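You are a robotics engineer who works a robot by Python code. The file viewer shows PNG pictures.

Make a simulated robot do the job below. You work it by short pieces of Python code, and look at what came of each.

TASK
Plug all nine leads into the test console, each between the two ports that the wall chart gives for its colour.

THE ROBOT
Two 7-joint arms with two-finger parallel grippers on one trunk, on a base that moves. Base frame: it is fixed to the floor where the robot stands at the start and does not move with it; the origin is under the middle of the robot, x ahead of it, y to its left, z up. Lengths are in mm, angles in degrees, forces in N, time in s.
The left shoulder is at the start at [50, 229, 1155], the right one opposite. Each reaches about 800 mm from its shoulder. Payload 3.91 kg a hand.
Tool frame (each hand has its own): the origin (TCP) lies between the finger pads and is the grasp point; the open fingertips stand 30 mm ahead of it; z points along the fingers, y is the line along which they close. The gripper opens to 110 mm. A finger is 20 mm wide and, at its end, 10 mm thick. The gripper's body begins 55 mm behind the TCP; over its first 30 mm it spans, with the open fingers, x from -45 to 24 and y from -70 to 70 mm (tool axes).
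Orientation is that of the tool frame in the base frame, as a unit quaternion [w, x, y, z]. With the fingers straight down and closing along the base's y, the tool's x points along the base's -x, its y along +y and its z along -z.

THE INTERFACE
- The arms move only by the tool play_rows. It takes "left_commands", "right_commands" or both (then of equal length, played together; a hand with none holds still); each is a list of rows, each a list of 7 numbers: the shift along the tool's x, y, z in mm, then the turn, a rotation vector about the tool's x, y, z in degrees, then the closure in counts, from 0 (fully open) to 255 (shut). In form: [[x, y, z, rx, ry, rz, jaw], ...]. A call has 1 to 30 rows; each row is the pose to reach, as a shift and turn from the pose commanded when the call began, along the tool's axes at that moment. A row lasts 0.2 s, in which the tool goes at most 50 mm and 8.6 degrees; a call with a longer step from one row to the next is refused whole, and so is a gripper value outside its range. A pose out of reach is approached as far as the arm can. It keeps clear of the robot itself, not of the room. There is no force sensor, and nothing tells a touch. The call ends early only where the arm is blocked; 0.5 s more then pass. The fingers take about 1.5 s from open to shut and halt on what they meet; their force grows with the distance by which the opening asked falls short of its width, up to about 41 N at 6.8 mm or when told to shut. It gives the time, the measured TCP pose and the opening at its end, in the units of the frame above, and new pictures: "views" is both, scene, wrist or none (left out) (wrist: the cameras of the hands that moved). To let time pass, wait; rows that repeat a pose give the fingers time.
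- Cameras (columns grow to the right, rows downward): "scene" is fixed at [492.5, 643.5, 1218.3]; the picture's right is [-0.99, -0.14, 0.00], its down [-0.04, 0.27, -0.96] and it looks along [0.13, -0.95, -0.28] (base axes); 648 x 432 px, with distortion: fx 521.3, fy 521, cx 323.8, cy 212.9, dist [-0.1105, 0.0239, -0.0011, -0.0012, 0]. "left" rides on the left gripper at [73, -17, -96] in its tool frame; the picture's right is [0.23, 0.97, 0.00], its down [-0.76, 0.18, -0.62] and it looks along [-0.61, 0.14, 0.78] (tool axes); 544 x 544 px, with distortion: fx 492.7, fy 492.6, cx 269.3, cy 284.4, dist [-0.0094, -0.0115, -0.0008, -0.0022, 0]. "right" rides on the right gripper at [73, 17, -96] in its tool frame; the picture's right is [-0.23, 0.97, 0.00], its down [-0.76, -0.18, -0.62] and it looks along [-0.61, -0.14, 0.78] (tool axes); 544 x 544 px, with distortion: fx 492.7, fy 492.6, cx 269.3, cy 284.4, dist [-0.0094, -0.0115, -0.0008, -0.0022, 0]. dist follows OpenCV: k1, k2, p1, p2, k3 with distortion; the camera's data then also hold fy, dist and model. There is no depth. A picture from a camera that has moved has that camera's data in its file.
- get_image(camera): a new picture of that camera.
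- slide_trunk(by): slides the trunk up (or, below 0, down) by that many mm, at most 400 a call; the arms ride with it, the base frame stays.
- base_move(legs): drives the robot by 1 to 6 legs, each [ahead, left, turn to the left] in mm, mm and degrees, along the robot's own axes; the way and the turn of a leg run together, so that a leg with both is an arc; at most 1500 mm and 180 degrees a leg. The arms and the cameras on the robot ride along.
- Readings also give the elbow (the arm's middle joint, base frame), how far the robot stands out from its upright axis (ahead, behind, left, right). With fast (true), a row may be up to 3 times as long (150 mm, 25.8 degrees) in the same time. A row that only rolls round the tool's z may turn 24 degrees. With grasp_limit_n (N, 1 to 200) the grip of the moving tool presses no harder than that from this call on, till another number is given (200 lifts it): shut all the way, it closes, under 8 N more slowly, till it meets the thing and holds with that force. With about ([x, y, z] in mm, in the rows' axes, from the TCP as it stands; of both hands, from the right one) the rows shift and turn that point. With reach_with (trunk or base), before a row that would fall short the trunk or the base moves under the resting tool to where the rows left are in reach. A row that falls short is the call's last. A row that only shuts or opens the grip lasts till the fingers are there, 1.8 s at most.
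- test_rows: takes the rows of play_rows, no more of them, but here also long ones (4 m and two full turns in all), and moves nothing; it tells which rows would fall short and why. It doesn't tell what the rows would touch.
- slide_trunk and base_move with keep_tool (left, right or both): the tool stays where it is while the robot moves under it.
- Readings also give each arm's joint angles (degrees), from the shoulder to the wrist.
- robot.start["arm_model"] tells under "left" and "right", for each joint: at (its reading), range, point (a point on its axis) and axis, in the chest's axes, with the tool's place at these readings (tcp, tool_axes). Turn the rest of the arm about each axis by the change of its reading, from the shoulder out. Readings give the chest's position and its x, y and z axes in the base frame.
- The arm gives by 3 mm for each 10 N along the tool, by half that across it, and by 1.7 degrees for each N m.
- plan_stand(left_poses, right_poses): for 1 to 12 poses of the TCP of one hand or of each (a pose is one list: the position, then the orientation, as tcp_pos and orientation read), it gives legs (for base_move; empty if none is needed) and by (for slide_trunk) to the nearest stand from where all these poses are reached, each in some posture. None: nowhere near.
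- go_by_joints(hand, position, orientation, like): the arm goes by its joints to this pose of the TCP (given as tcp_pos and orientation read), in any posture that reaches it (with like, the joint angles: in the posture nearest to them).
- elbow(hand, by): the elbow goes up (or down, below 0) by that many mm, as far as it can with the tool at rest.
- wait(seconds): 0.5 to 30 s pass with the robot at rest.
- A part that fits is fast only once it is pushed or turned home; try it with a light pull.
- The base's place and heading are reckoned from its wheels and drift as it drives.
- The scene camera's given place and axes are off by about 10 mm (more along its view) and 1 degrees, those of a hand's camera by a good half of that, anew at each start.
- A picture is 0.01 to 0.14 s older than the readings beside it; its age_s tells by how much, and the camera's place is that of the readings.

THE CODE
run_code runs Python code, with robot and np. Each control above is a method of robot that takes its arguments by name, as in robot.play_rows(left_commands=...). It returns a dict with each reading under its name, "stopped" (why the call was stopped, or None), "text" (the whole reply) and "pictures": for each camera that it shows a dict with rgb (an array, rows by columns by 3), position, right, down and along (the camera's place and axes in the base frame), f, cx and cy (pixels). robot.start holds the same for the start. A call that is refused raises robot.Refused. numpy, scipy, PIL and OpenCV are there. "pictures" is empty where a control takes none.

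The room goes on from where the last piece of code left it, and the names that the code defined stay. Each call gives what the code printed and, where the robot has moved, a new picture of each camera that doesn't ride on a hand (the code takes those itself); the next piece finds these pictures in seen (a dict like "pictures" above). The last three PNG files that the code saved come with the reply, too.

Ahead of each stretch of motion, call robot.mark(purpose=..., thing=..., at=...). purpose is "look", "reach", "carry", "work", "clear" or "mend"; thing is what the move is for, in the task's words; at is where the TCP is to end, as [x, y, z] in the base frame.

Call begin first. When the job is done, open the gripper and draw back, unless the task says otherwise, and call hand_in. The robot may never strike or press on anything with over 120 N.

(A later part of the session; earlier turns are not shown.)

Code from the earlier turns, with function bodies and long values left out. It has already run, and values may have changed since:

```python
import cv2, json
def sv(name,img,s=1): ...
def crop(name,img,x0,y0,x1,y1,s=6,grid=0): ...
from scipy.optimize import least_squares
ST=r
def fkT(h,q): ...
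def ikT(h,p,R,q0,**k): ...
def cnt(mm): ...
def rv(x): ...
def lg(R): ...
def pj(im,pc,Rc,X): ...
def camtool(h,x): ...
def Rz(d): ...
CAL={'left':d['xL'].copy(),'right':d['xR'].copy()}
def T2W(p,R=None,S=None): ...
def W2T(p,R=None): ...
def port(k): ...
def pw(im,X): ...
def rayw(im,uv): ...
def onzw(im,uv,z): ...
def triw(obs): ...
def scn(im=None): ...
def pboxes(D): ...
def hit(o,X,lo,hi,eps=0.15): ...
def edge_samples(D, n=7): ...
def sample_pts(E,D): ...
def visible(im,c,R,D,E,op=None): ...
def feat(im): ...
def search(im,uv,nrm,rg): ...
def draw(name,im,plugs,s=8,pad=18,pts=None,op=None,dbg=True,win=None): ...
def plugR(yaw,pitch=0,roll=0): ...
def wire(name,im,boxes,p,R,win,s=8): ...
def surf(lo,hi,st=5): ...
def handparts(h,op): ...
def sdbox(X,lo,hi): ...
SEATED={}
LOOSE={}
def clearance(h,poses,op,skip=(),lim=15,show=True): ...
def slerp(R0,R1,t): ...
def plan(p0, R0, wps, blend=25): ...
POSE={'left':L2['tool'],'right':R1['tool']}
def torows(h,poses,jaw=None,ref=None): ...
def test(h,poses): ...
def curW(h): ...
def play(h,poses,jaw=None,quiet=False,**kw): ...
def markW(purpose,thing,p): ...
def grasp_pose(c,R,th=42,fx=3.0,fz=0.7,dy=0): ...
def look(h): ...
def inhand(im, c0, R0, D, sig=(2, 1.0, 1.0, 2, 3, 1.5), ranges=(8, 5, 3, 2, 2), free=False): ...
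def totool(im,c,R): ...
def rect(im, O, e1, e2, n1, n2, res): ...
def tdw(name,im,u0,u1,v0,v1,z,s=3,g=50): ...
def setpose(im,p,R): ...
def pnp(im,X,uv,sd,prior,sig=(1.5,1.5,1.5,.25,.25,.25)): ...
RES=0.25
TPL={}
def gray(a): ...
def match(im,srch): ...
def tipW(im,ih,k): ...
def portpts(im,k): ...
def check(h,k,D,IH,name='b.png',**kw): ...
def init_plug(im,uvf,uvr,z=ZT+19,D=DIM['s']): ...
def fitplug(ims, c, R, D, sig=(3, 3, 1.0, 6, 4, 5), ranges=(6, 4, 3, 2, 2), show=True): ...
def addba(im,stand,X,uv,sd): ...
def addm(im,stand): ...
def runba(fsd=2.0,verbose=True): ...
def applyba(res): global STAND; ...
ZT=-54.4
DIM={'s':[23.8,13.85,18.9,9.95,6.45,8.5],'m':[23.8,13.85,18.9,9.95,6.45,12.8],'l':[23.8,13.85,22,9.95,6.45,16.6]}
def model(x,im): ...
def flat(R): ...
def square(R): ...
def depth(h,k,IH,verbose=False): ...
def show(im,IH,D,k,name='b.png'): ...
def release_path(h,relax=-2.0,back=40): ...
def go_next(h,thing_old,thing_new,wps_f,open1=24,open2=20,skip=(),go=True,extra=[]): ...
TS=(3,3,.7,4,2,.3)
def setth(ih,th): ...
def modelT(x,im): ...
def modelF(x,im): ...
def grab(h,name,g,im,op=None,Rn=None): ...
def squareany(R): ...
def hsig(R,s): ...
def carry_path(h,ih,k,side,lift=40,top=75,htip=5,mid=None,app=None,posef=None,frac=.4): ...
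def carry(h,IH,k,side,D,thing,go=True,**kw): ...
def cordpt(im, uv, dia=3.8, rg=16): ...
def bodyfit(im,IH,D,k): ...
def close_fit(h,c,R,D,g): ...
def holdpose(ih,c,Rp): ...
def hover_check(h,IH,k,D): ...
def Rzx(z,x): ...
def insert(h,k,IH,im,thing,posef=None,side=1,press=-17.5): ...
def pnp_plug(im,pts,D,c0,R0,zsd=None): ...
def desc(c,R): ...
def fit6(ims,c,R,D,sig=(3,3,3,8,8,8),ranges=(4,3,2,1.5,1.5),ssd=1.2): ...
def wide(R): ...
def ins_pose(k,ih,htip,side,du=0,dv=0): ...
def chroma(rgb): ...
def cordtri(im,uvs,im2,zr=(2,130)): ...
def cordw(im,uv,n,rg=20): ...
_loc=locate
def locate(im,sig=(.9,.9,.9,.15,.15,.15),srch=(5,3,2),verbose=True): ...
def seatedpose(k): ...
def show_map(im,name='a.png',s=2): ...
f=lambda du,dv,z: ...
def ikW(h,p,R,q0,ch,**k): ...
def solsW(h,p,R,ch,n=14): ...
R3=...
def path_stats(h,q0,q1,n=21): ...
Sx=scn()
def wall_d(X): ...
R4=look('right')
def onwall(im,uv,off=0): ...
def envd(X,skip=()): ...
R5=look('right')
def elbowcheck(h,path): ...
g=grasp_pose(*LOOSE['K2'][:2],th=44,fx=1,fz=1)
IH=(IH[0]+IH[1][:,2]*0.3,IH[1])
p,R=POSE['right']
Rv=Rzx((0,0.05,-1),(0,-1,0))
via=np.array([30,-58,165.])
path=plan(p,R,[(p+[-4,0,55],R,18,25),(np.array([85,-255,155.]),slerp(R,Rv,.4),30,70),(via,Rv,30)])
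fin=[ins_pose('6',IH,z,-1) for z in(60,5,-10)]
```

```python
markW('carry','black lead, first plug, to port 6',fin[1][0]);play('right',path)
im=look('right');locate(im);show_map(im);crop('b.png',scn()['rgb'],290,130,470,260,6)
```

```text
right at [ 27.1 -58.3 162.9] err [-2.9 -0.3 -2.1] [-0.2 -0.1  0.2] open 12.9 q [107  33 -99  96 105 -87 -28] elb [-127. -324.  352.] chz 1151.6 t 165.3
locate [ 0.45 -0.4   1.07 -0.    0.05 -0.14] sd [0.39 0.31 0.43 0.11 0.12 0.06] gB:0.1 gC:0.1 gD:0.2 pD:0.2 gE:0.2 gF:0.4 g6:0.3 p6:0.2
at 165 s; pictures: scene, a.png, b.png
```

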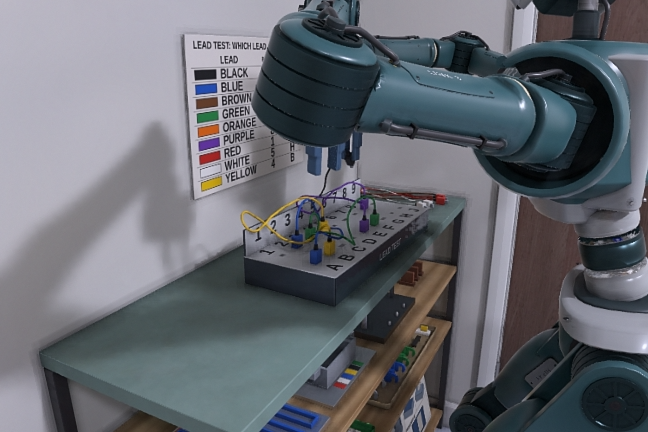

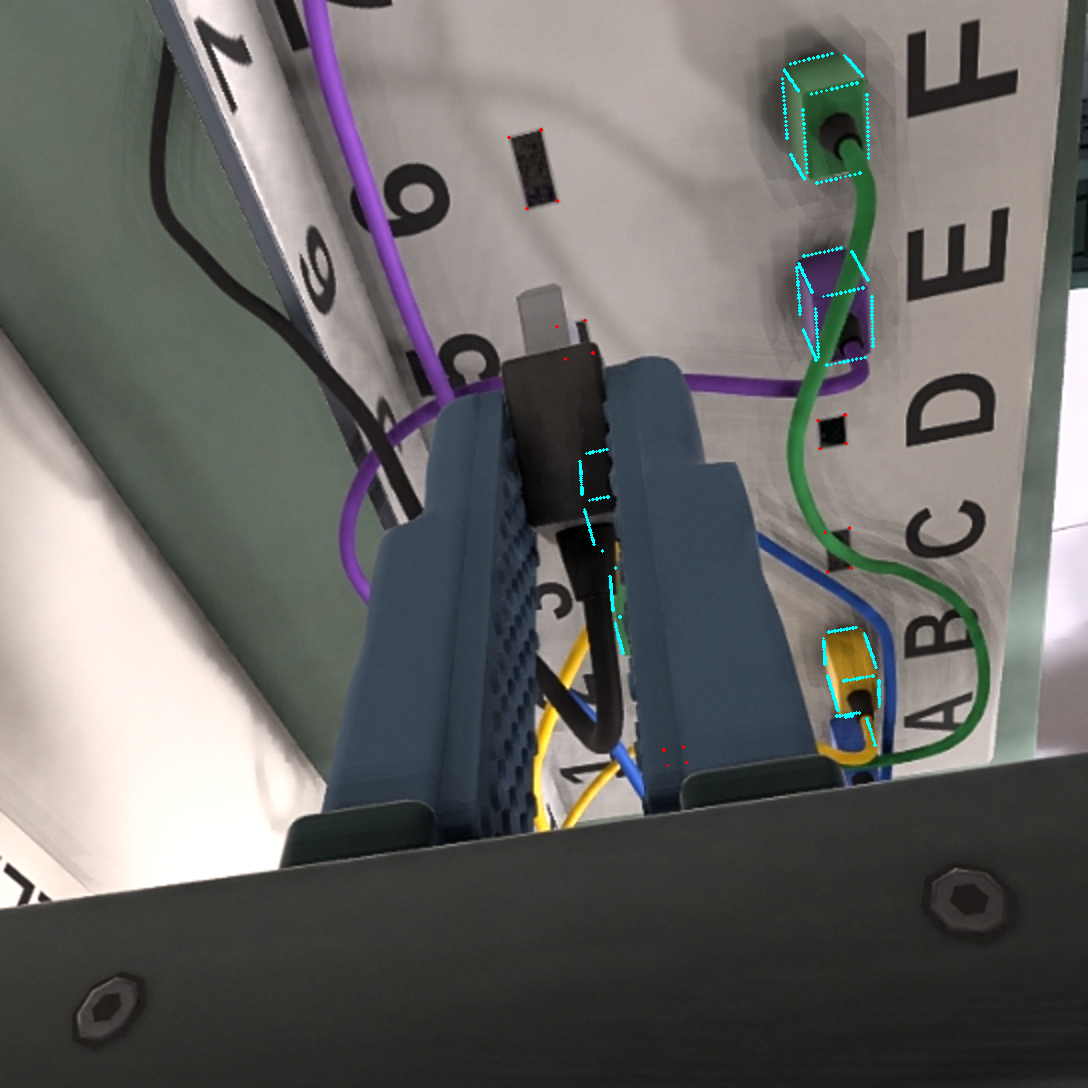

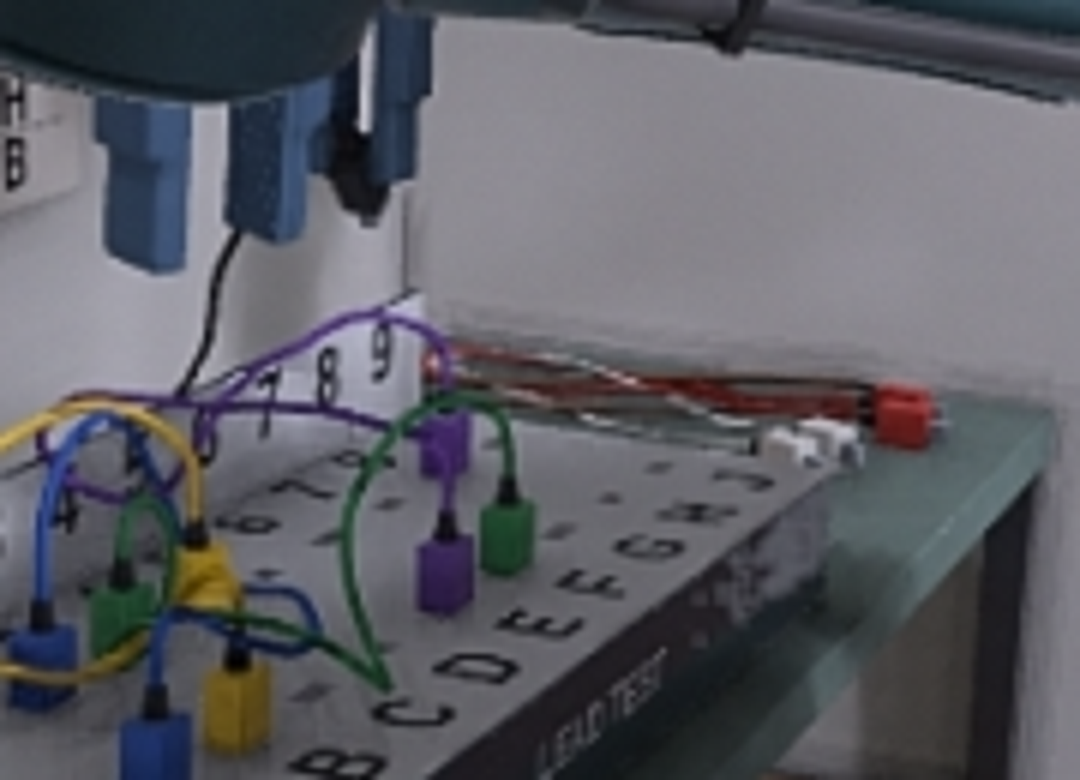

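```python
POSE['right']=im['tool']
def down_to(h,IH,k,side,D,du=0,dv=0,zt=60,hz=4.5,extra=None):
    f=lambda du,dv,z: ins_pose(k,IH,z,side,du,dv)
    wps=[(*f(du,dv,zt),25,25),(*f(du*.7,dv*.7,16),16,8)]+(extra(f) if extra else [])+[(*f(0,0,hz),8)]
    path=plan(*POSE[h],wps);clearance(h,path+[f(0,0,-10)],ST[h+'_opening']);r=test(h,path+[f(0,0,-17)]);elbowcheck(h,path)
    if 'every row' not in r['text']: return None,None
    play(h,path);return hover_check(h,IH,k,D)
im,ih=down_to('right',IH,'6',-1,DIM['l'],du=-5,dv=-10)
```

```text
clear {'body-plate': (3.1, 9), 'tips-console': (3.3, 9)}
test: every row is in reach
model elbow: wall 70 minz 232 end [-186. -401.  232.] [ 78.  51. -90.  96. 120. -53. -60.]
right at [ 36.8 -68.6  47.2] err [1.5 2.  0.9] [-0.  -0.3  0.3] open 12.9 q [ 76  51 -88  96 118 -54 -60] elb [-185. -399.  228.] chz 1151.8 t 167.5
locate [ 0.32 -0.45 -0.55 -0.   -0.01  0.01] sd [0.31 0.68 0.5  0.15 0.15 0.15] g7:0.2 p7:0.4
inhand corr [-0.36  0.15 -0.01  0.13  0.91  0.1 ] sd [0.31 0.16 0.69 0.48 1.07 0.49] rms 0.37 | centre [-1.68 -0.13 28.94] tip [13.51 -0.32 44.85] theta 43.7
tip [1.12 1.78 3.99] refit [1.3  2.15 4.36]
at 167 s; pictures: scene, b.png, a.png
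```

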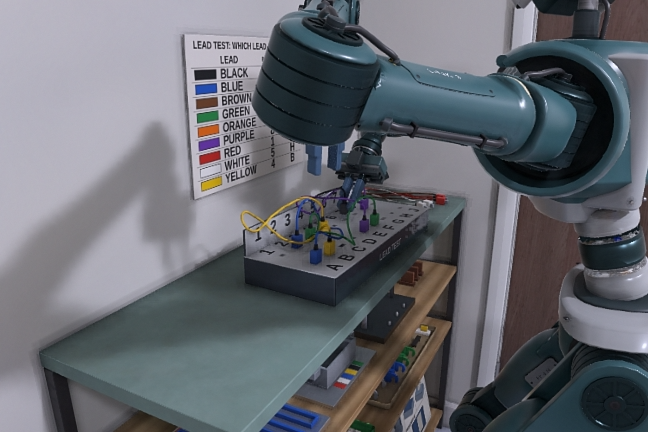

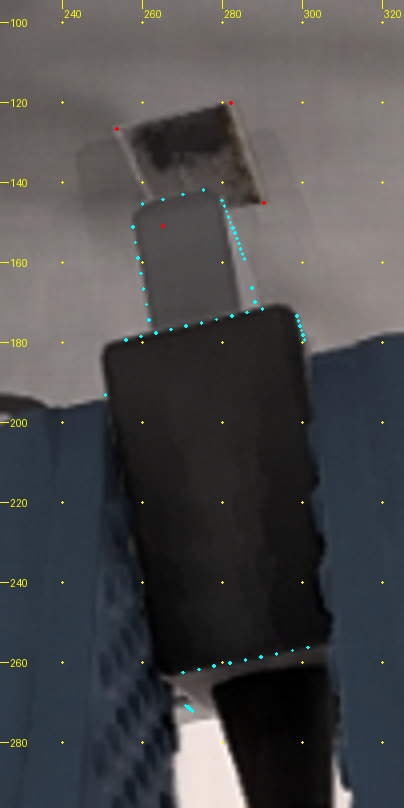

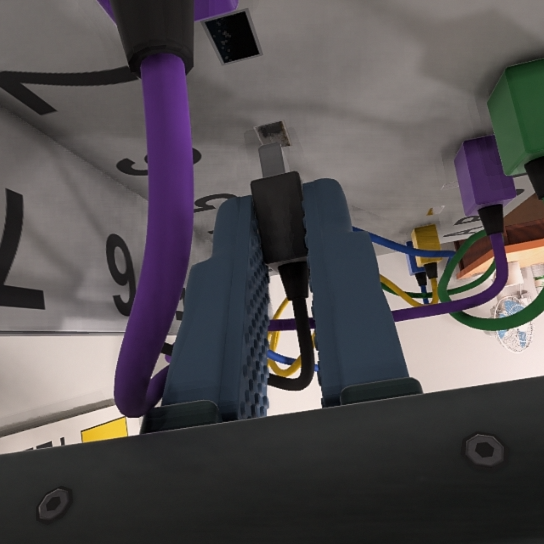

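```python
HELD={}
def occl(im,X):
    bad=np.zeros(len(X),bool)
    for k in SEATED: 
        bad|=hit(im['pc']-port(k),X-port(k),np.array([-8,-11,-1.]),np.array([8,11,25.]))|hit(im['pc']-port(k),X-port(k),np.array([-4.5,-4.5,-1.]),np.array([4.5,4.5,36.]))
    if HELD.get(im['cam']) is not None:
        (c,R),D=HELD[im['cam']];p,Rt=im['tool'];c=p+Rt@c;R=Rt@R
        for lo,hi in pboxes(D): bad|=hit((im['pc']-c)@R,(X-c)@R,lo-.9,hi+.9)
    return bad
def match(im,srch):
    out=[]
    for n,(c,t) in TPL.items():
        if n[0]=='p' and n[1] in SEATED: continue
        cc=(c-im['pc'])@im['Rc']
        if cc[2]<20 or np.abs(cc[:2]/cc[2]).max()>0.66: continue
        dist=np.linalg.norm(c-im['pc']);el=im['pc'][2]/dist
        if el<0.13: continue
        m=int(srch/RES);n1,n2=t.shape[0]+2*m,t.shape[1]+2*m; a,ok=rect(im,c,(-1,0,0),(0,-1,0),n1,n2,RES)
        if ok.mean()<0.3: continue
        A,B_=np.meshgrid((np.arange(n1)-(n1-1)/2)*RES,(np.arange(n2)-(n2-1)/2)*RES,indexing='ij')
        ok&=~occl(im,c-np.c_[A.ravel(),B_.ravel(),np.zeros(A.size)]).reshape(n1,n2)
        ch=chroma(a);ok&=~(cv2.dilate(((np.linalg.norm(ch-np.median(ch[ok],0) if ok.any() else ch,axis=2)>0.075)&(a.max(2)>55)).astype(np.uint8),np.ones((5,5),np.uint8))>0)
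        fr=ok[m:-m,m:-m].mean()
        if fr<0.5: continue
        g=gray(a)*ok;M=ok.astype(np.float32);one=np.ones_like(t);cv=lambda i_,t_: cv2.matchTemplate(i_.astype(np.float32),t_.astype(np.float32),cv2.TM_CCORR).astype(float)
        t0=t-t.mean();g=(g-g[ok].mean()*M)/50
        N=np.maximum(cv(M,one),1);St=cv(M,t0);Stt=cv(M,t0*t0);Sg=cv(g,one);Sgg=cv(g*g,one);Sgt=cv(g,t0)
        cr=(Sgt-Sg*St/N)/np.sqrt(np.maximum((Sgg-Sg*Sg/N)*(Stt-St*St/N),1e-6))
        i,j=np.unravel_index(cr.argmax(),cr.shape)
        if cr[i,j]<0.8 or min(i,j)==0 or i==cr.shape[0]-1 or j==cr.shape[1]-1: continue
        hi_,hj=cr[i-1,j]-2*cr[i,j]+cr[i+1,j],cr[i,j-1]-2*cr[i,j]+cr[i,j+1]
        if max(hi_,hj)>-0.0012 or Stt[i,j]<0.4*(t0*t0).sum(): continue
        di=.5*(cr[i-1,j]-cr[i+1,j])/hi_;dj=.5*(cr[i,j-1]-cr[i,j+1])/hj
        X=c-np.array([i+di-m,j+dj-m,0])*RES
        out.append((n,c,pw(im,X)[0],(0.15+30/dist)*(1+(1-cr[i,j])*12)*(1 if fr>.98 else 1.6/fr),cr[i,j]))
    return out
HELD['right']=(IH,DIM['l'])
locate(im);print(tipW(im,IH,'6'),tipW(im,ih,'6'));show_map(im)
```

```text
locate [ 0.26 -0.47 -0.5  -0.01 -0.01  0.01] sd [0.28 0.62 0.44 0.15 0.15 0.15] p6:0.4 g7:0.3 p7:0.3
[1.06 1.76 4.05] [1.25 2.12 4.41]
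at 167 s; pictures: a.png
```

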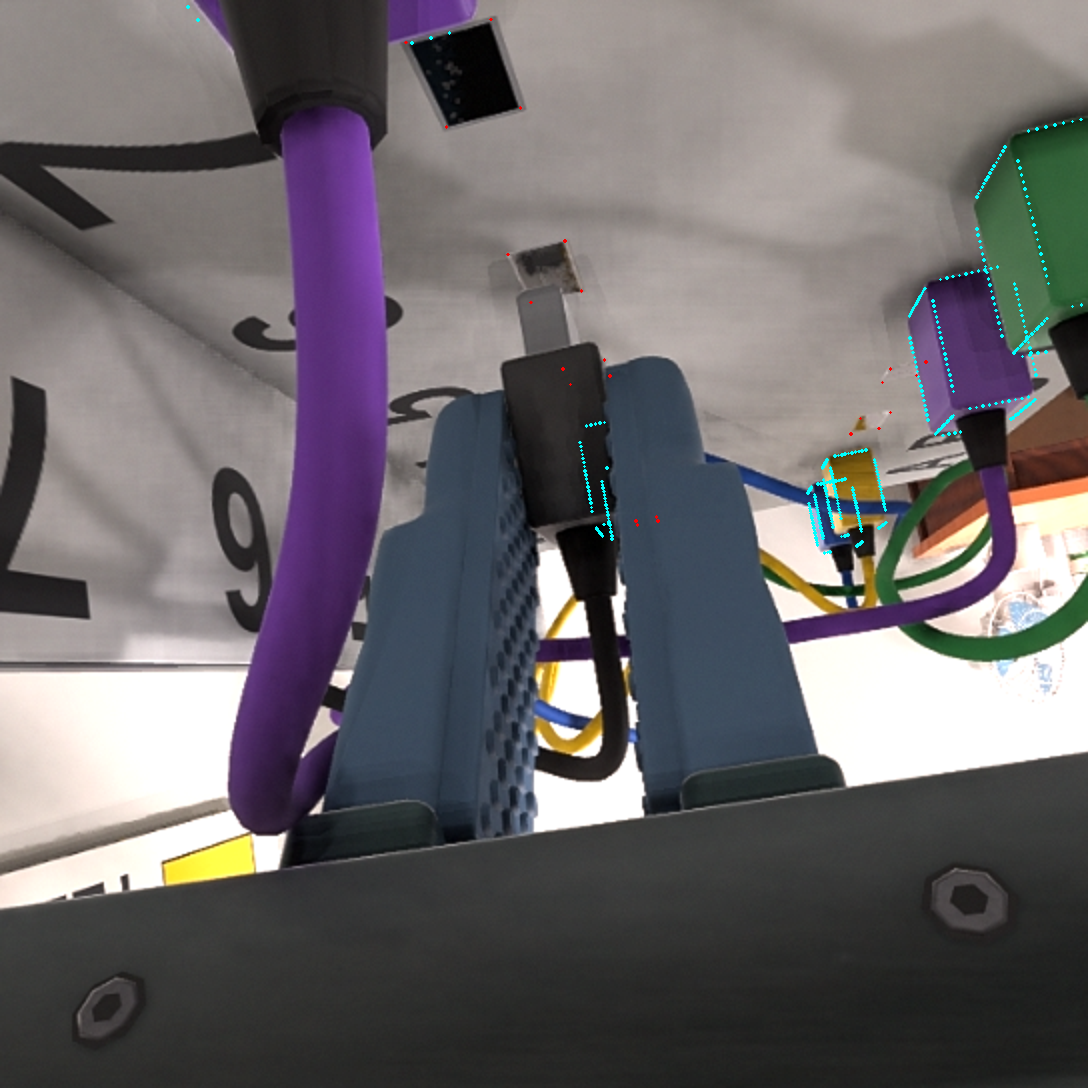

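```python
DS=[23.9,13.85,19.8,0.01,6,6];ES=edge_samples(DS);ES=ES[ES[:,0]==0]
def refine_seated(im,sig,verbose=True):
    t,Rc=camtool(im['cam'],CAL[im['cam']]);p0,R0=im['tool0'];m=im.get('m') or []
    for rg in(3,2):
        data=[]
        for k in SEATED:
            c,R=seatedpose(k);cc=(c-im['pc'])@im['Rc']
            if cc[2]<45 or np.abs(cc[:2]/cc[2]).max()>0.65 or cc[2]>330: continue
            ok,sil=visible(im,c,R,DS,ES,im['st'][im['cam']+'_opening']);Ek=ES[ok];X=c+sample_pts(Ek,DS)@R.T
            if len(X)==0: continue
            uv=pw(im,X);keep=((uv>5)&(uv<538)).all(1)
            for j in SEATED:
                if j!=k: keep&=~hit(im['pc']-port(j),X-port(j),np.array([-8,-11,-1.]),np.array([8,11,25.]))&~hit(im['pc']-port(j),X-port(j),np.array([-4.5,-4.5,-1.]),np.array([4.5,4.5,45.]))
            if HELD.get(im['cam']) is not None:
                (hc,hR),D=HELD[im['cam']];pt,Rt=im['tool'];hc=pt+Rt@hc;hR=Rt@hR
                for lo,hi in pboxes(D): keep&=~hit((im['pc']-hc)@hR,(X-hc)@hR,lo-.9,hi+.9)
            if keep.sum()<20: continue
            X,uv,Ek=X[keep],uv[keep],Ek[keep];tg=pw(im,X+np.eye(3)[Ek[:,4].astype(int)]@R.T*.5)-uv;tg/=np.linalg.norm(tg,axis=1)[:,None];nr=np.c_[-tg[:,1],tg[:,0]]
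            tt,gg=search(im,uv,nr,rg);data.append((k,X,uv+nr*tt[:,None],nr,np.clip(gg/.04,0,1)*(gg>.008)))
        if not data: return
        def f(x):
            p=p0+x[:3];R=rv(x[3:6])@R0;pc,RC=p+R@t,R@Rc;out=[x[:6]/np.array(sig)]
            if m:
                e=((pj(im,pc,RC,np.array([a[1] for a in m]))-np.array([a[2] for a in m]))/np.array([a[3] for a in m])[:,None]).ravel();out.append(np.sign(e)*np.sqrt(4*np.log1p(e*e/4)+1e-12))
            for i,(k,X,q,nr,w) in enumerate(data):
                o=x[6+3*i:9+3*i];e=((pj(im,pc,RC,X+o)-q)*nr).sum(1);out+=[w*np.sign(e)*np.sqrt(np.log1p(e*e/.5)*.5+1e-12)/1.5,o/np.array([.25,.3,.2])]
            return np.concatenate(out)
        p,R=im['tool'];r=least_squares(f,np.r_[p-p0,lg(R@R0.T),np.zeros(3*len(data))],max_nfev=15);setpose(im,p0+r.x[:3],rv(r.x[3:6])@R0)
    im['nseat']=len(data);im['sd']=np.sqrt(np.diag(np.linalg.inv(r.jac.T@r.jac)))[:3]
    if verbose: print(' +seated',[d_[0] for d_ in data],r.x[:6],'sd',im['sd'])
def locate(im,sig=(.9,.9,.9,.15,.15,.15),srch=(5,3,2),verbose=True):
    x=_loc(im,sig,srch,verbose);refine_seated(im,sig,verbose);return x
locate(im);IH=((IH[0]+ih[0])/2,slerp(IH[1],ih[1],.5));HELD['right']=(IH,DIM['l']);print(tipW(im,IH,'6'))
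ok,im=insert('right','6',IH,im,'black lead, first plug',side=-1);show(im,IH,DIM['l'],'6')
```

```text
locate [ 0.26 -0.46 -0.5  -0.01 -0.01  0.01] sd [0.28 0.62 0.44 0.15 0.15 0.15] p6:0.4 g7:0.3 p7:0.3
 +seated ['E', 'B', 'F'] [ 0.31 -0.47 -0.52  0.06 -0.02  0.03] sd [0.18 0.36 0.23]
[1.2  1.98 4.23]
  tip [ 0.22  0.31 -2.13] cmd [ 0.  0. -5.] nfeat 1 open 12.9
no console features
  tip [ -0.43   1.17 -10.32] cmd [  0.    0.  -17.5] nfeat 0 open 12.9
no console features
  tip [ -0.56   1.33 -10.6 ] cmd [ 0.    0.   -8.32] nfeat 0 open 12.9
HOLDS
at 170 s; pictures: scene, b.png
```

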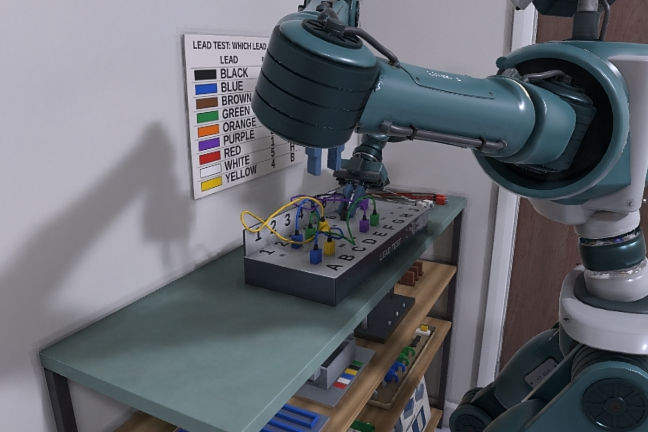

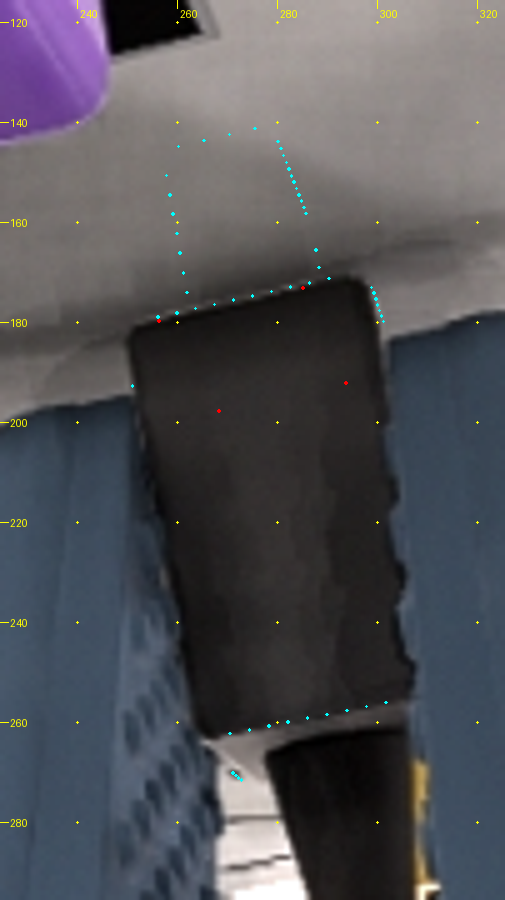

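```python
import inspect
SEATED['6']='black'
print(SEATED, {k:(v is not None) for k,v in HELD.items()})
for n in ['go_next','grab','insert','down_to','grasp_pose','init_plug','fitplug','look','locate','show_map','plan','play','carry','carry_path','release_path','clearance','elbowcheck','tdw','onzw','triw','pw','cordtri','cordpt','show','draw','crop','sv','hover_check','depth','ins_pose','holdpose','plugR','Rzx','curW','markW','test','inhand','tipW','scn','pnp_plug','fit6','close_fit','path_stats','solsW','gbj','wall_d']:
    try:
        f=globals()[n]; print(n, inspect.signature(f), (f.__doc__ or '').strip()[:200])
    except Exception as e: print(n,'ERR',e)
print(LOOSE)
print(curW('right'))
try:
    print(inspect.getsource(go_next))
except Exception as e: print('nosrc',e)
```

```text
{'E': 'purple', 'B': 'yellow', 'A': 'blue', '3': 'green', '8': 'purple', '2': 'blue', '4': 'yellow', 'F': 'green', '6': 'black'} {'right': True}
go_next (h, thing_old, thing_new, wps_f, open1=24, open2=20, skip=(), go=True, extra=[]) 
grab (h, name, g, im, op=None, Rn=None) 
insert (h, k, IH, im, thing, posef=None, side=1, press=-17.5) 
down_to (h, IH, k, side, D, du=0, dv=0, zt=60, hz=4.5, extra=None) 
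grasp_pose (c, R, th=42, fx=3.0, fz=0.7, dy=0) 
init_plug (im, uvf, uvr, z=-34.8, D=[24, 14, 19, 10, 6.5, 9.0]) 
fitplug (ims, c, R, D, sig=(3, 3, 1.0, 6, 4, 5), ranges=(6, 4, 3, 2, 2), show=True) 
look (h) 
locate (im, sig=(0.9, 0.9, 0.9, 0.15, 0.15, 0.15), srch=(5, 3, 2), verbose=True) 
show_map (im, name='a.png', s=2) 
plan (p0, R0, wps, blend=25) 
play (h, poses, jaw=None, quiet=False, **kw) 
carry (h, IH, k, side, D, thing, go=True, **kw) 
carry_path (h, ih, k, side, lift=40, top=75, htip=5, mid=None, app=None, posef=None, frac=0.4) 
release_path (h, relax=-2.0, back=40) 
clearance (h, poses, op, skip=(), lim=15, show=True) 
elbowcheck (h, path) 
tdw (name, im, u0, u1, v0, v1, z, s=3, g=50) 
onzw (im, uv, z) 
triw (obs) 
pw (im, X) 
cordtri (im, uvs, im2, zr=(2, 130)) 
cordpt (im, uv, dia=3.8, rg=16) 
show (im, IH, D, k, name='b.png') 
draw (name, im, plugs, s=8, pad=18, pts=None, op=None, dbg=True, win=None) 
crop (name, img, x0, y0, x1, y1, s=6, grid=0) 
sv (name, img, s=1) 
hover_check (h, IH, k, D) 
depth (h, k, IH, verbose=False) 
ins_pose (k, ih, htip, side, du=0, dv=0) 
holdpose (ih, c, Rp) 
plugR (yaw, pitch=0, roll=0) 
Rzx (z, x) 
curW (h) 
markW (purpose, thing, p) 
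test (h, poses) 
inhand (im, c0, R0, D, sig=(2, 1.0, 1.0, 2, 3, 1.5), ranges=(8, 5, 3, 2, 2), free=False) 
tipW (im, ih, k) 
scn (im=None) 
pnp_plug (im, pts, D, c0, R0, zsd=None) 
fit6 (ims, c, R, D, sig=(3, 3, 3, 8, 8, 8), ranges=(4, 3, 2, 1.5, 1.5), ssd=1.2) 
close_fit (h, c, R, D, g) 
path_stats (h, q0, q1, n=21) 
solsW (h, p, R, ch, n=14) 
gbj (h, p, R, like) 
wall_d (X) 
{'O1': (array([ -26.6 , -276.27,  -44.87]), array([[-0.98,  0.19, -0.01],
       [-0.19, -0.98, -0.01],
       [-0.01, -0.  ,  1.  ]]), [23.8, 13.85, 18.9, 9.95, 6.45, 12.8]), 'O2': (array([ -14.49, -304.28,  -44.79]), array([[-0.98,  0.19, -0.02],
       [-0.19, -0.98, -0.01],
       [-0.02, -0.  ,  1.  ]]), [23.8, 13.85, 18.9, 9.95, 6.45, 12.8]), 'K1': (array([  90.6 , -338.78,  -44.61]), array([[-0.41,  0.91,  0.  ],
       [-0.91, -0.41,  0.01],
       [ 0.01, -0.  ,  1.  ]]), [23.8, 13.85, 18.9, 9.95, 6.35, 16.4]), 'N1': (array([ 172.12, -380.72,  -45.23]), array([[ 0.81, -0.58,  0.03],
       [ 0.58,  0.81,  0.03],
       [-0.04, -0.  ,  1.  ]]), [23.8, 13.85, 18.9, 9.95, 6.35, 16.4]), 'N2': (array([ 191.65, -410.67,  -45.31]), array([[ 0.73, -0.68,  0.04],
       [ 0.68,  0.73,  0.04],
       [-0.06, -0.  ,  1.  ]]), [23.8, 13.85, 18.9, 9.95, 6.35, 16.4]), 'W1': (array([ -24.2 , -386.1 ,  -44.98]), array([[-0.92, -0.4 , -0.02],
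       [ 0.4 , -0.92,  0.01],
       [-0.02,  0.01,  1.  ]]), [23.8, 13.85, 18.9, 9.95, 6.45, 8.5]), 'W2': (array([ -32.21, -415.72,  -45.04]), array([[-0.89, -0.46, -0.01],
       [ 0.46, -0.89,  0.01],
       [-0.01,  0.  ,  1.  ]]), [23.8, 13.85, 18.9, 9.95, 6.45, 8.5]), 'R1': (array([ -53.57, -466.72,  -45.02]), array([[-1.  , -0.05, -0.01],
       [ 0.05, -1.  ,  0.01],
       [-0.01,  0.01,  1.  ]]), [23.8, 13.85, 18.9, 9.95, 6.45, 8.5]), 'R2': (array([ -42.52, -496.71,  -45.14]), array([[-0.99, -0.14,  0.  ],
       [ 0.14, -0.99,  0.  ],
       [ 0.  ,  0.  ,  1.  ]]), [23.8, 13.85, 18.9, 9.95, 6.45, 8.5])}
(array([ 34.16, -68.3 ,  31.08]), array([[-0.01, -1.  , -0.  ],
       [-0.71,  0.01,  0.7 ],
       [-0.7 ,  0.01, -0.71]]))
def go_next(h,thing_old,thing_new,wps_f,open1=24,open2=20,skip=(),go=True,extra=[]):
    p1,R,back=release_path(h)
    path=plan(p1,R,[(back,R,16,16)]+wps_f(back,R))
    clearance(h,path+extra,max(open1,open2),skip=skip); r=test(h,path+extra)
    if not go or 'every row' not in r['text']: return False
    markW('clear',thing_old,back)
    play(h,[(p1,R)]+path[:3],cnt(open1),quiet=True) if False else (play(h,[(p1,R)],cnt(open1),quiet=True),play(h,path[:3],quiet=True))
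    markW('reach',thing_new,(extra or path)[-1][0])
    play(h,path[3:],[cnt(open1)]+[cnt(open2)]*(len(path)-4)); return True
at 170 s; pictures: none, as the robot has not moved
```

```python
ims=scn(); imr=look('right')
sv('a.png',ims['rgb'],2); sv('b.png',imr['rgb'],1.5)
print(ims.keys(), imr.keys())
```

```text
dict_keys(['position', 'right', 'down', 'along', 'f', 'cx', 'cy', 'fy', 'dist', 'model', 'age_s', 'rgb', 'pc', 'Rc', 'cam']) dict_keys(['position', 'right', 'down', 'along', 'f', 'cx', 'cy', 'fy', 'dist', 'model', 'age_s', 'rgb', 'cam', 'st', 'tool', 'pc', 'Rc'])
at 170 s; pictures: a.png, b.png
```

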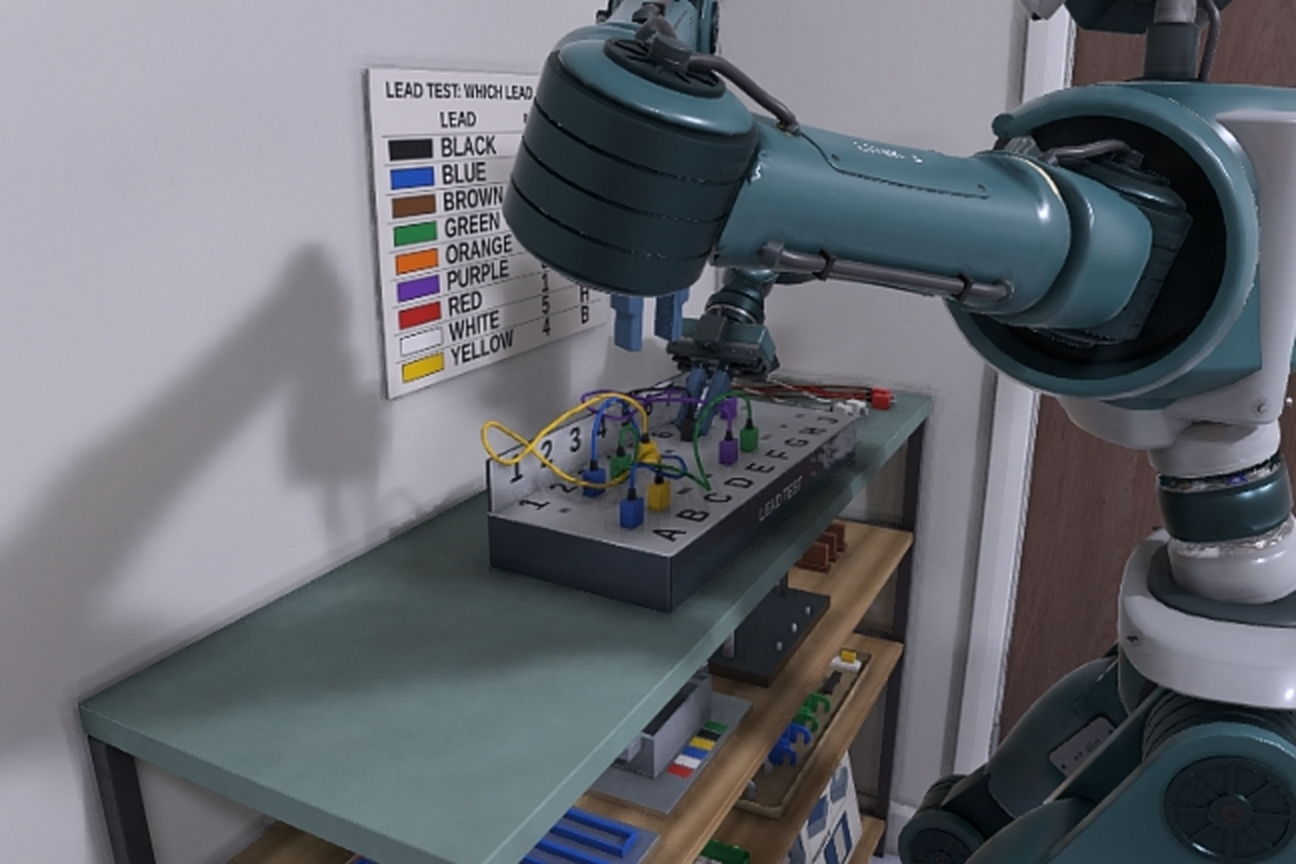

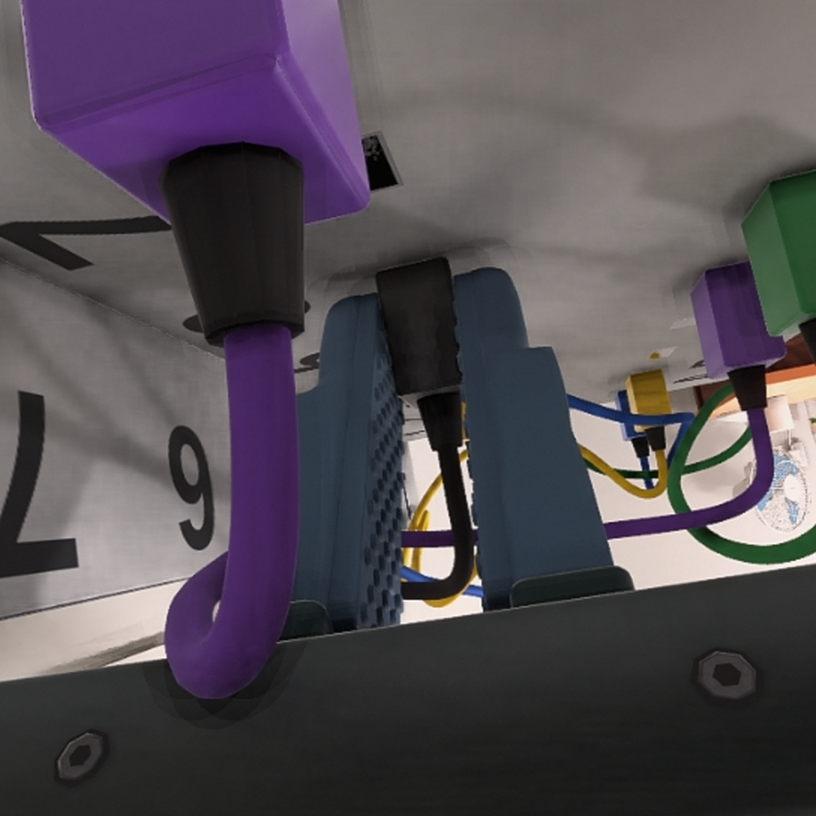

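```python
for n in ['R3','R5','K3','R4']:
    i=globals()[n]; print(n,i['cam'],i['pc'].round(),i['Rc'][:,2].round(2),i['st']['time_s'])
tdw('a.png',R5,-130,250,-560,-180,ZT+3,s=2.6)
tdw('b.png',R3,-130,250,-560,-180,ZT+3,s=2.6)
```

```text
R3 right [-180. -274.  405.] [ 0.61 -0.15 -0.78] 153.4
R5 right [ 119. -311.  140.] [ 0.09 -0.19 -0.98] 160.2
K3 left [-89. 342. 137.] [-0.    0.2  -0.98] 117.5
R4 right [ -27. -368.  222.] [ 0.59  0.29 -0.75] 158.0
at 170 s; pictures: a.png, b.png
```

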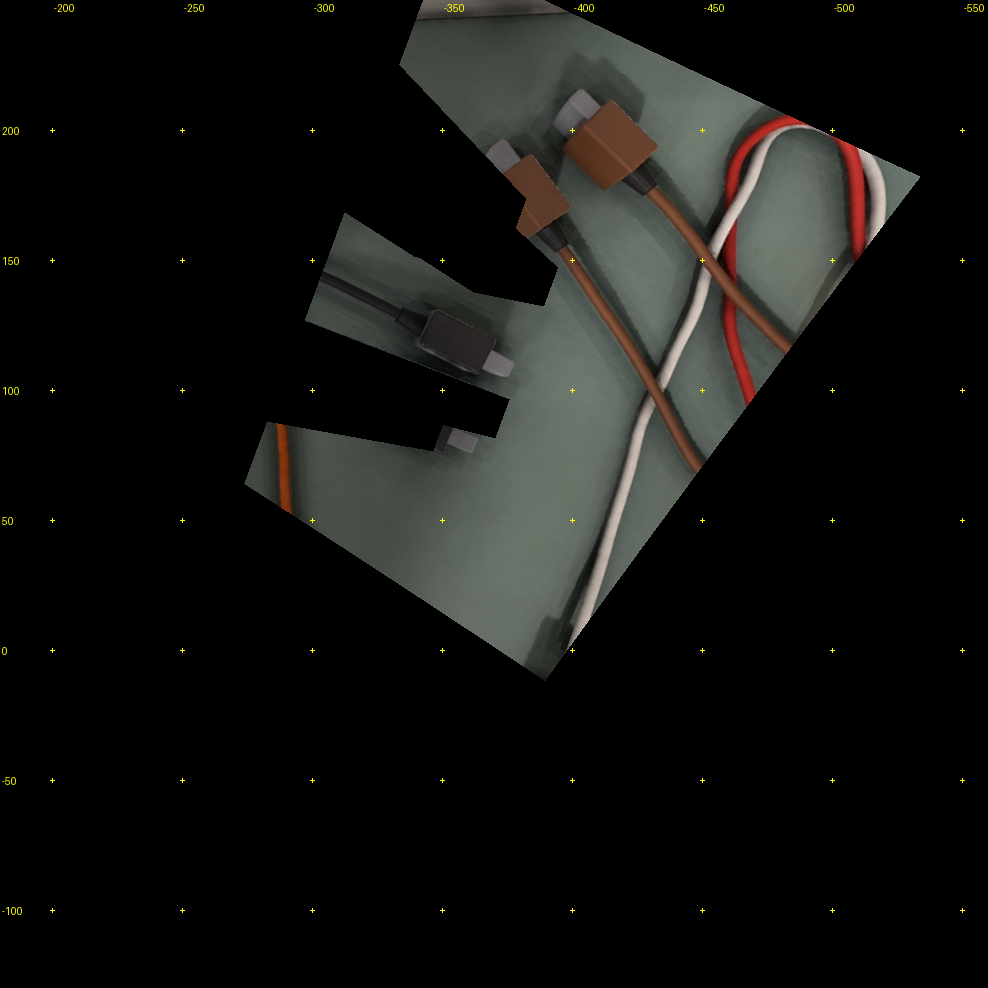

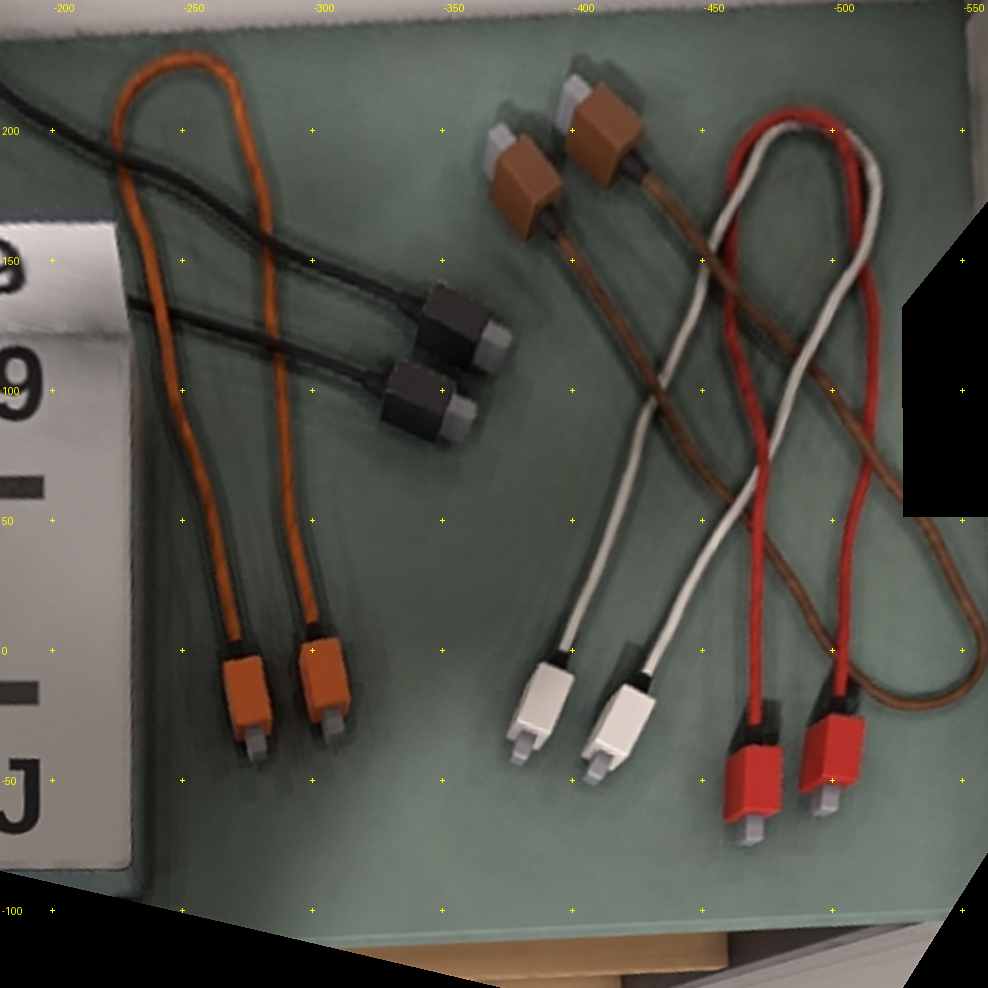

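```python
h='right'
c,R,D=LOOSE['O1']
for th in (44,47,50,53):
    g=grasp_pose(c,R,th,1,1); print(th,g[0].round(1)); clearance(h,[g,(g[0]+[0,0,45],g[1])],20,skip=('O1',))
c,R,D=LOOSE['O2']
for th in (44,47):
    g=grasp_pose(c,R,th,1,1); print(th,g[0].round(1)); clearance(h,[g,(g[0]+[0,0,45],g[1])],20,skip=('O1','O2'))
print(ST['right_joint angles'])
c,R,D=LOOSE['O1']; g=grasp_pose(c,R,49,1,1); print(g[1].round(2), POSE[h][1].round(2), np.linalg.norm(lg(POSE[h][1].T@g[1])))
```

```text
44 [  -6.6 -272.5  -22.8]
clear {'body-console': (-2.6, 0), 'body-plate': (0.8, 0), 'tips-O2': (2.8, 0), 'tips-table': (3.3, 0), 'fing-O2': (5.0, 0), 'fing-console': (5.7, 0), 'wrist-plate': (5.8, 0)}
47 [  -7.7 -272.8  -21.7]
clear {'body-console': (-1.2, 0), 'tips-O2': (2.8, 0), 'body-plate': (3.3, 0), 'tips-table': (3.7, 0), 'fing-O2': (5.6, 0), 'fing-console': (6.7, 0), 'wrist-plate': (7.5, 0)}
50 [  -8.9 -273.   -20.7]
clear {'body-console': (0.1, 0), 'tips-O2': (2.8, 0), 'tips-table': (4.1, 0), 'fing-O2': (6.1, 0), 'body-plate': (6.5, 0), 'fing-console': (7.8, 0), 'wrist-plate': (10.7, 0)}
53 [ -10.1 -273.2  -19.7]
clear {'body-console': (0.7, 0), 'tips-O2': (2.8, 0), 'tips-table': (4.5, 0), 'fing-O2': (6.4, 0), 'fing-console': (8.5, 0), 'body-plate': (10.2, 0), 'wrist-plate': (14.7, 0)}
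44 [   5.2 -300.5  -22.5]
clear {'tips-table': (3.5, 0), 'body-plate': (4.4, 0), 'body-console': (5.0, 0)}
47 [   4.1 -300.7  -21.4]
clear {'tips-table': (3.9, 0), 'body-console': (6.3, 0), 'body-plate': (8.5, 0)}
[76.1, 51.1, -90.4, 95.6, 118.8, -51.9, -60.7]
[[-0.75 -0.19 -0.64]
 [-0.15  0.98 -0.12]
 [ 0.65  0.   -0.76]] [[-0.   -1.   -0.01]
 [-0.72 -0.    0.7 ]
 [-0.7   0.01 -0.72]] 110.14226094265209
at 170 s; pictures: none, as the robot has not moved
```

```python
h='right'
c,R,D=LOOSE['O1']
for th,dyaw in ((45,-8),(47,-8),(47,-10),(49,-6)):
    g=grasp_pose(c,Rz(dyaw)@R,th,1,1); print(th,dyaw,g[0].round(1)); clearance(h,[g,(g[0]+[0,0,45],g[1])],20,skip=('O1',))
g=grasp_pose(c,Rz(-8)@R,47,1,1)
Rv=Rzx((-0.15,0.1,-1),(-0.8,-0.6,0))
wf=lambda b,R:[(np.array([30,-125,125.]),slerp(R,Rv,0.45),35,30),(np.array([25,-240,135.]),Rv,40)]
go_next(h,'black lead','orange lead',wf,skip=('6','O1'),go=False,extra=[(g[0]+[0,0,45],g[1]),g])
p1,R_,back=release_path(h);path=plan(p1,R_,[(back,R_,16,16)]+wf(back,R_)+[(g[0]+[0,0,45],g[1],30),(*g,15)]);elbowcheck(h,path);print(len(path))
```

```text
45 -8 [  -6.7 -275.4  -22.4]
clear {'body-console': (-0.4, 0), 'tips-O2': (0.3, 0), 'fing-O2': (2.6, 0), 'tips-table': (3.5, 0), 'body-plate': (7.1, 0), 'wrist-plate': (11.2, 0), 'fing-console': (13.7, 0)}
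47 -8 [  -7.4 -275.4  -21.7]
clear {'tips-O2': (0.3, 0), 'body-console': (2.2, 0), 'fing-O2': (2.9, 0), 'tips-table': (3.7, 0), 'body-plate': (9.9, 0), 'wrist-plate': (12.5, 0), 'fing-console': (13.8, 0)}
47 -10 [  -7.4 -276.1  -21.7]
clear {'tips-O2': (-0.3, 0), 'body-console': (2.2, 0), 'fing-O2': (2.3, 0), 'tips-table': (3.7, 0), 'body-plate': (8.6, 0)}
49 -6 [  -8.3 -274.8  -21. ]
clear {'tips-O2': (0.9, 0), 'fing-O2': (3.9, 0), 'tips-table': (4.0, 0), 'body-console': (4.8, 0), 'body-plate': (7.3, 0), 'fing-console': (12.4, 0), 'wrist-plate': (12.7, 0)}
clear {'tips-O2': (-1.4, 12), 'body-console': (2.2, 12), 'fing-O2': (2.7, 12), 'tips-table': (3.7, 12), 'body-plate': (9.9, 12), 'fing-console': (11.8, 12), 'wrist-plate': (12.5, 12), 'tips-console': (14.6, 0)}
test: every row is in reach
model elbow: wall 63 minz 230 end [-138. -351.  249.] [  86.   39. -116.   62.  114. -104.   17.]
20
at 170 s; pictures: scene
```

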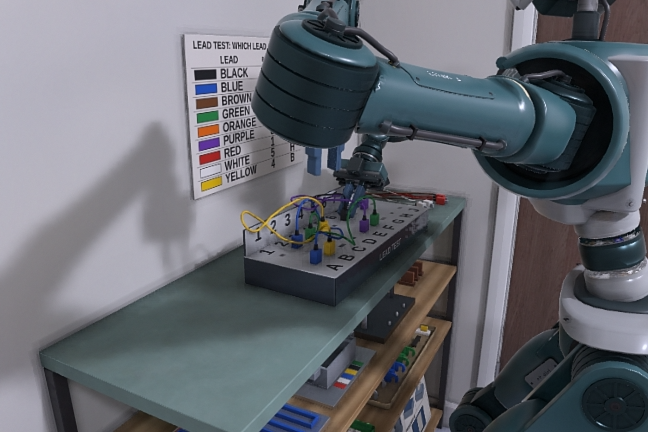

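```python
HELD['right']=None
g=grasp_pose(c,Rz(-6)@R,48,1,1)
Rv=Rzx((-0.25,0.0,-1),(-0.95,-0.25,0))
wf=lambda b,R:[(np.array([30,-130,125.]),slerp(R,Rv,0.45),35,30),(np.array([5,-255,120.]),Rv,40)]
ok=go_next(h,'black lead','orange lead',wf,open2=19,skip=('6','O1'),extra=[(g[0]+[0,0,45],g[1]),g])
R6=look(h); sv('a.png',np.clip(R6['rgb']*1.3,0,255),1.6); tdw('b.png',R6,-100,250,-480,-100,ZT+3,s=2.6)
```

```text
clear {'tips-O2': (-0.9, 15), 'body-console': (3.5, 15), 'fing-O2': (3.6, 15), 'tips-table': (3.8, 15), 'body-plate': (7.0, 15), 'fing-console': (10.2, 15), 'wrist-plate': (11.4, 15), 'tips-console': (14.5, 0)}
test: every row is in reach
right at [   4.2 -256.   120.1] err [-0.8 -1.   0.1] [ 0.4 -0.  -0.3] open 18.6 q [ 107   55 -108   93  108  -97   21] elb [-206. -417.  327.] chz 1149.8 t 174.5
at 175 s; pictures: scene, a.png, b.png
```

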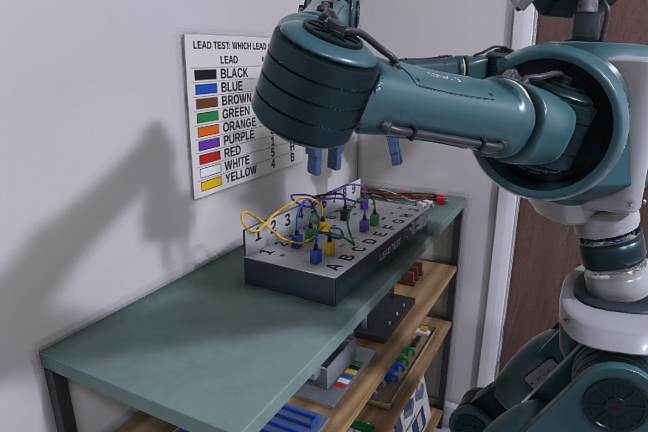

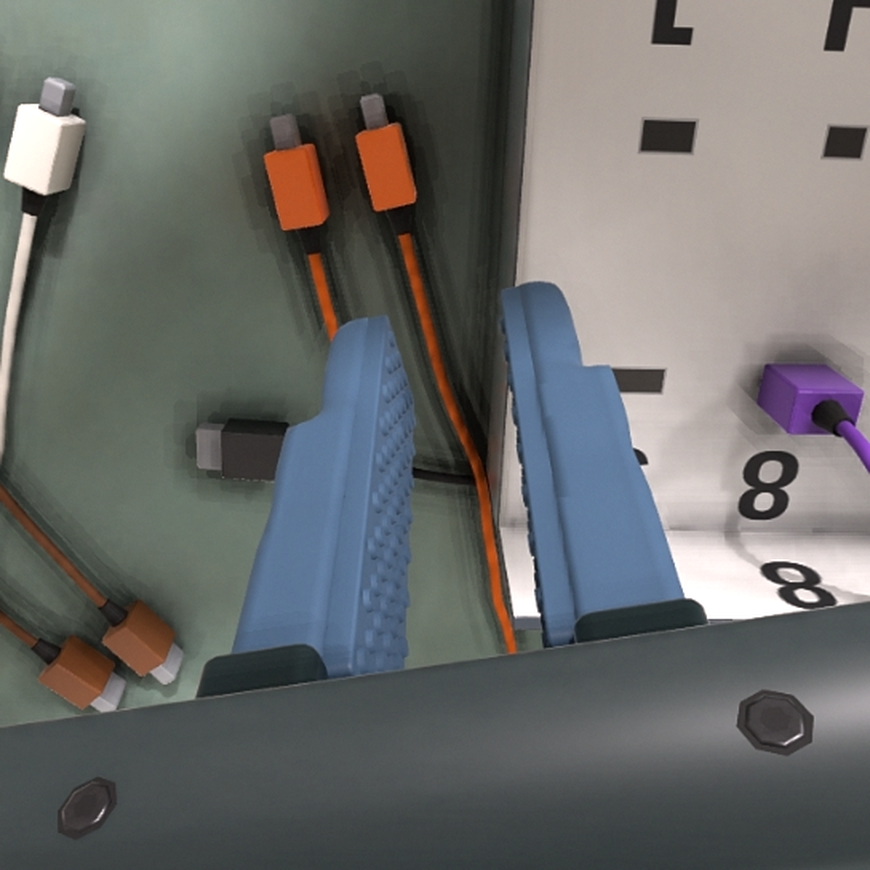

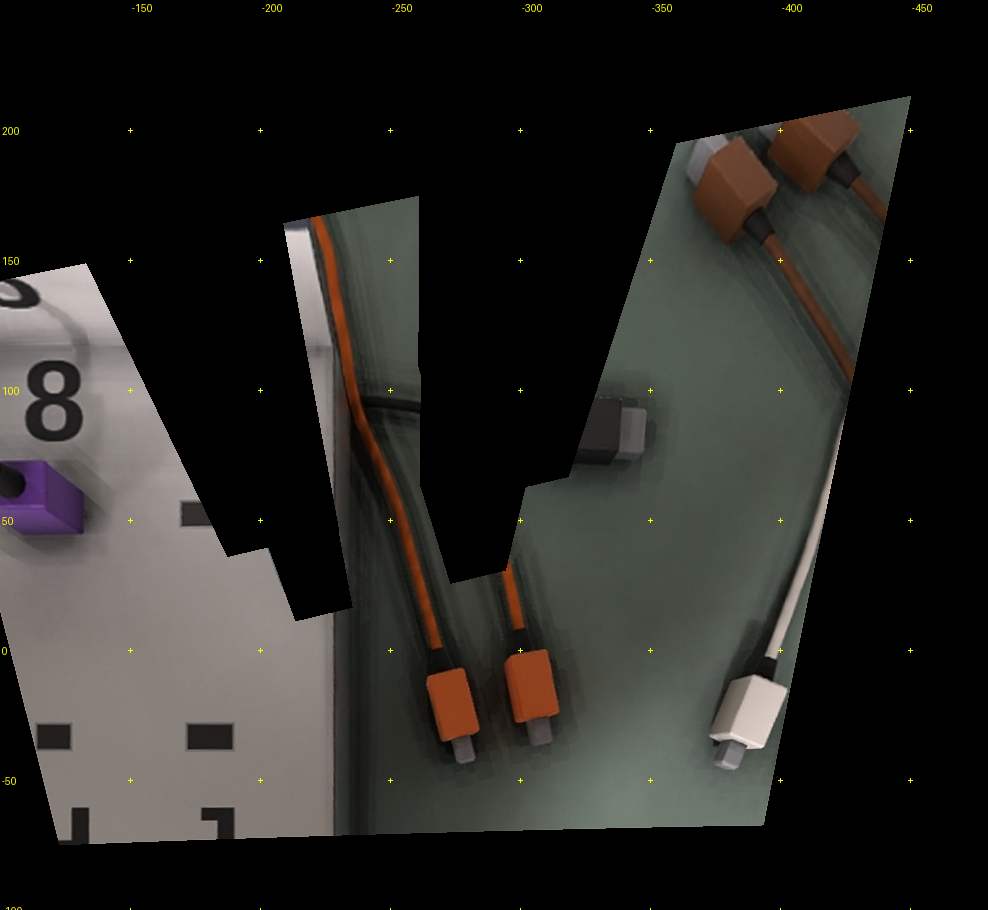

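```python
c,R,D=LOOSE['O1']
locate(R6)
for n in ('O1','O2'):
    cc,RR,DD=LOOSE[n]; out=fitplug([R6],cc,RR,DD,sig=TS); print(out[0] if isinstance(out,tuple) else out)
```

```text
locate [ 0.37 -0.79  0.17 -0.03 -0.05  0.  ] sd [0.33 0.33 0.52 0.14 0.13 0.09] pH:0.0 pJ:0.1 g8:0.1
 +seated ['8'] [ 0.4  -0.85  0.26 -0.03 -0.02  0.01] sd [0.33 0.32 0.5 ]
plug [ -25.67 -275.67  -44.73] yaw -165.9 nose-down 0.6 y-axis tilt -0.3 sd [0.38 0.13 0.69 0.6  1.67 0.26] rms 0.19
[ -25.67 -275.67  -44.73]
plug [ -14.54 -304.06  -44.61] yaw -169.0 nose-down -0.4 y-axis tilt -0.2 sd [0.11 0.13 0.65 0.46 0.79 0.26] rms 0.22
[ -14.54 -304.06  -44.61]
at 175 s; pictures: none, as the robot has not moved
```

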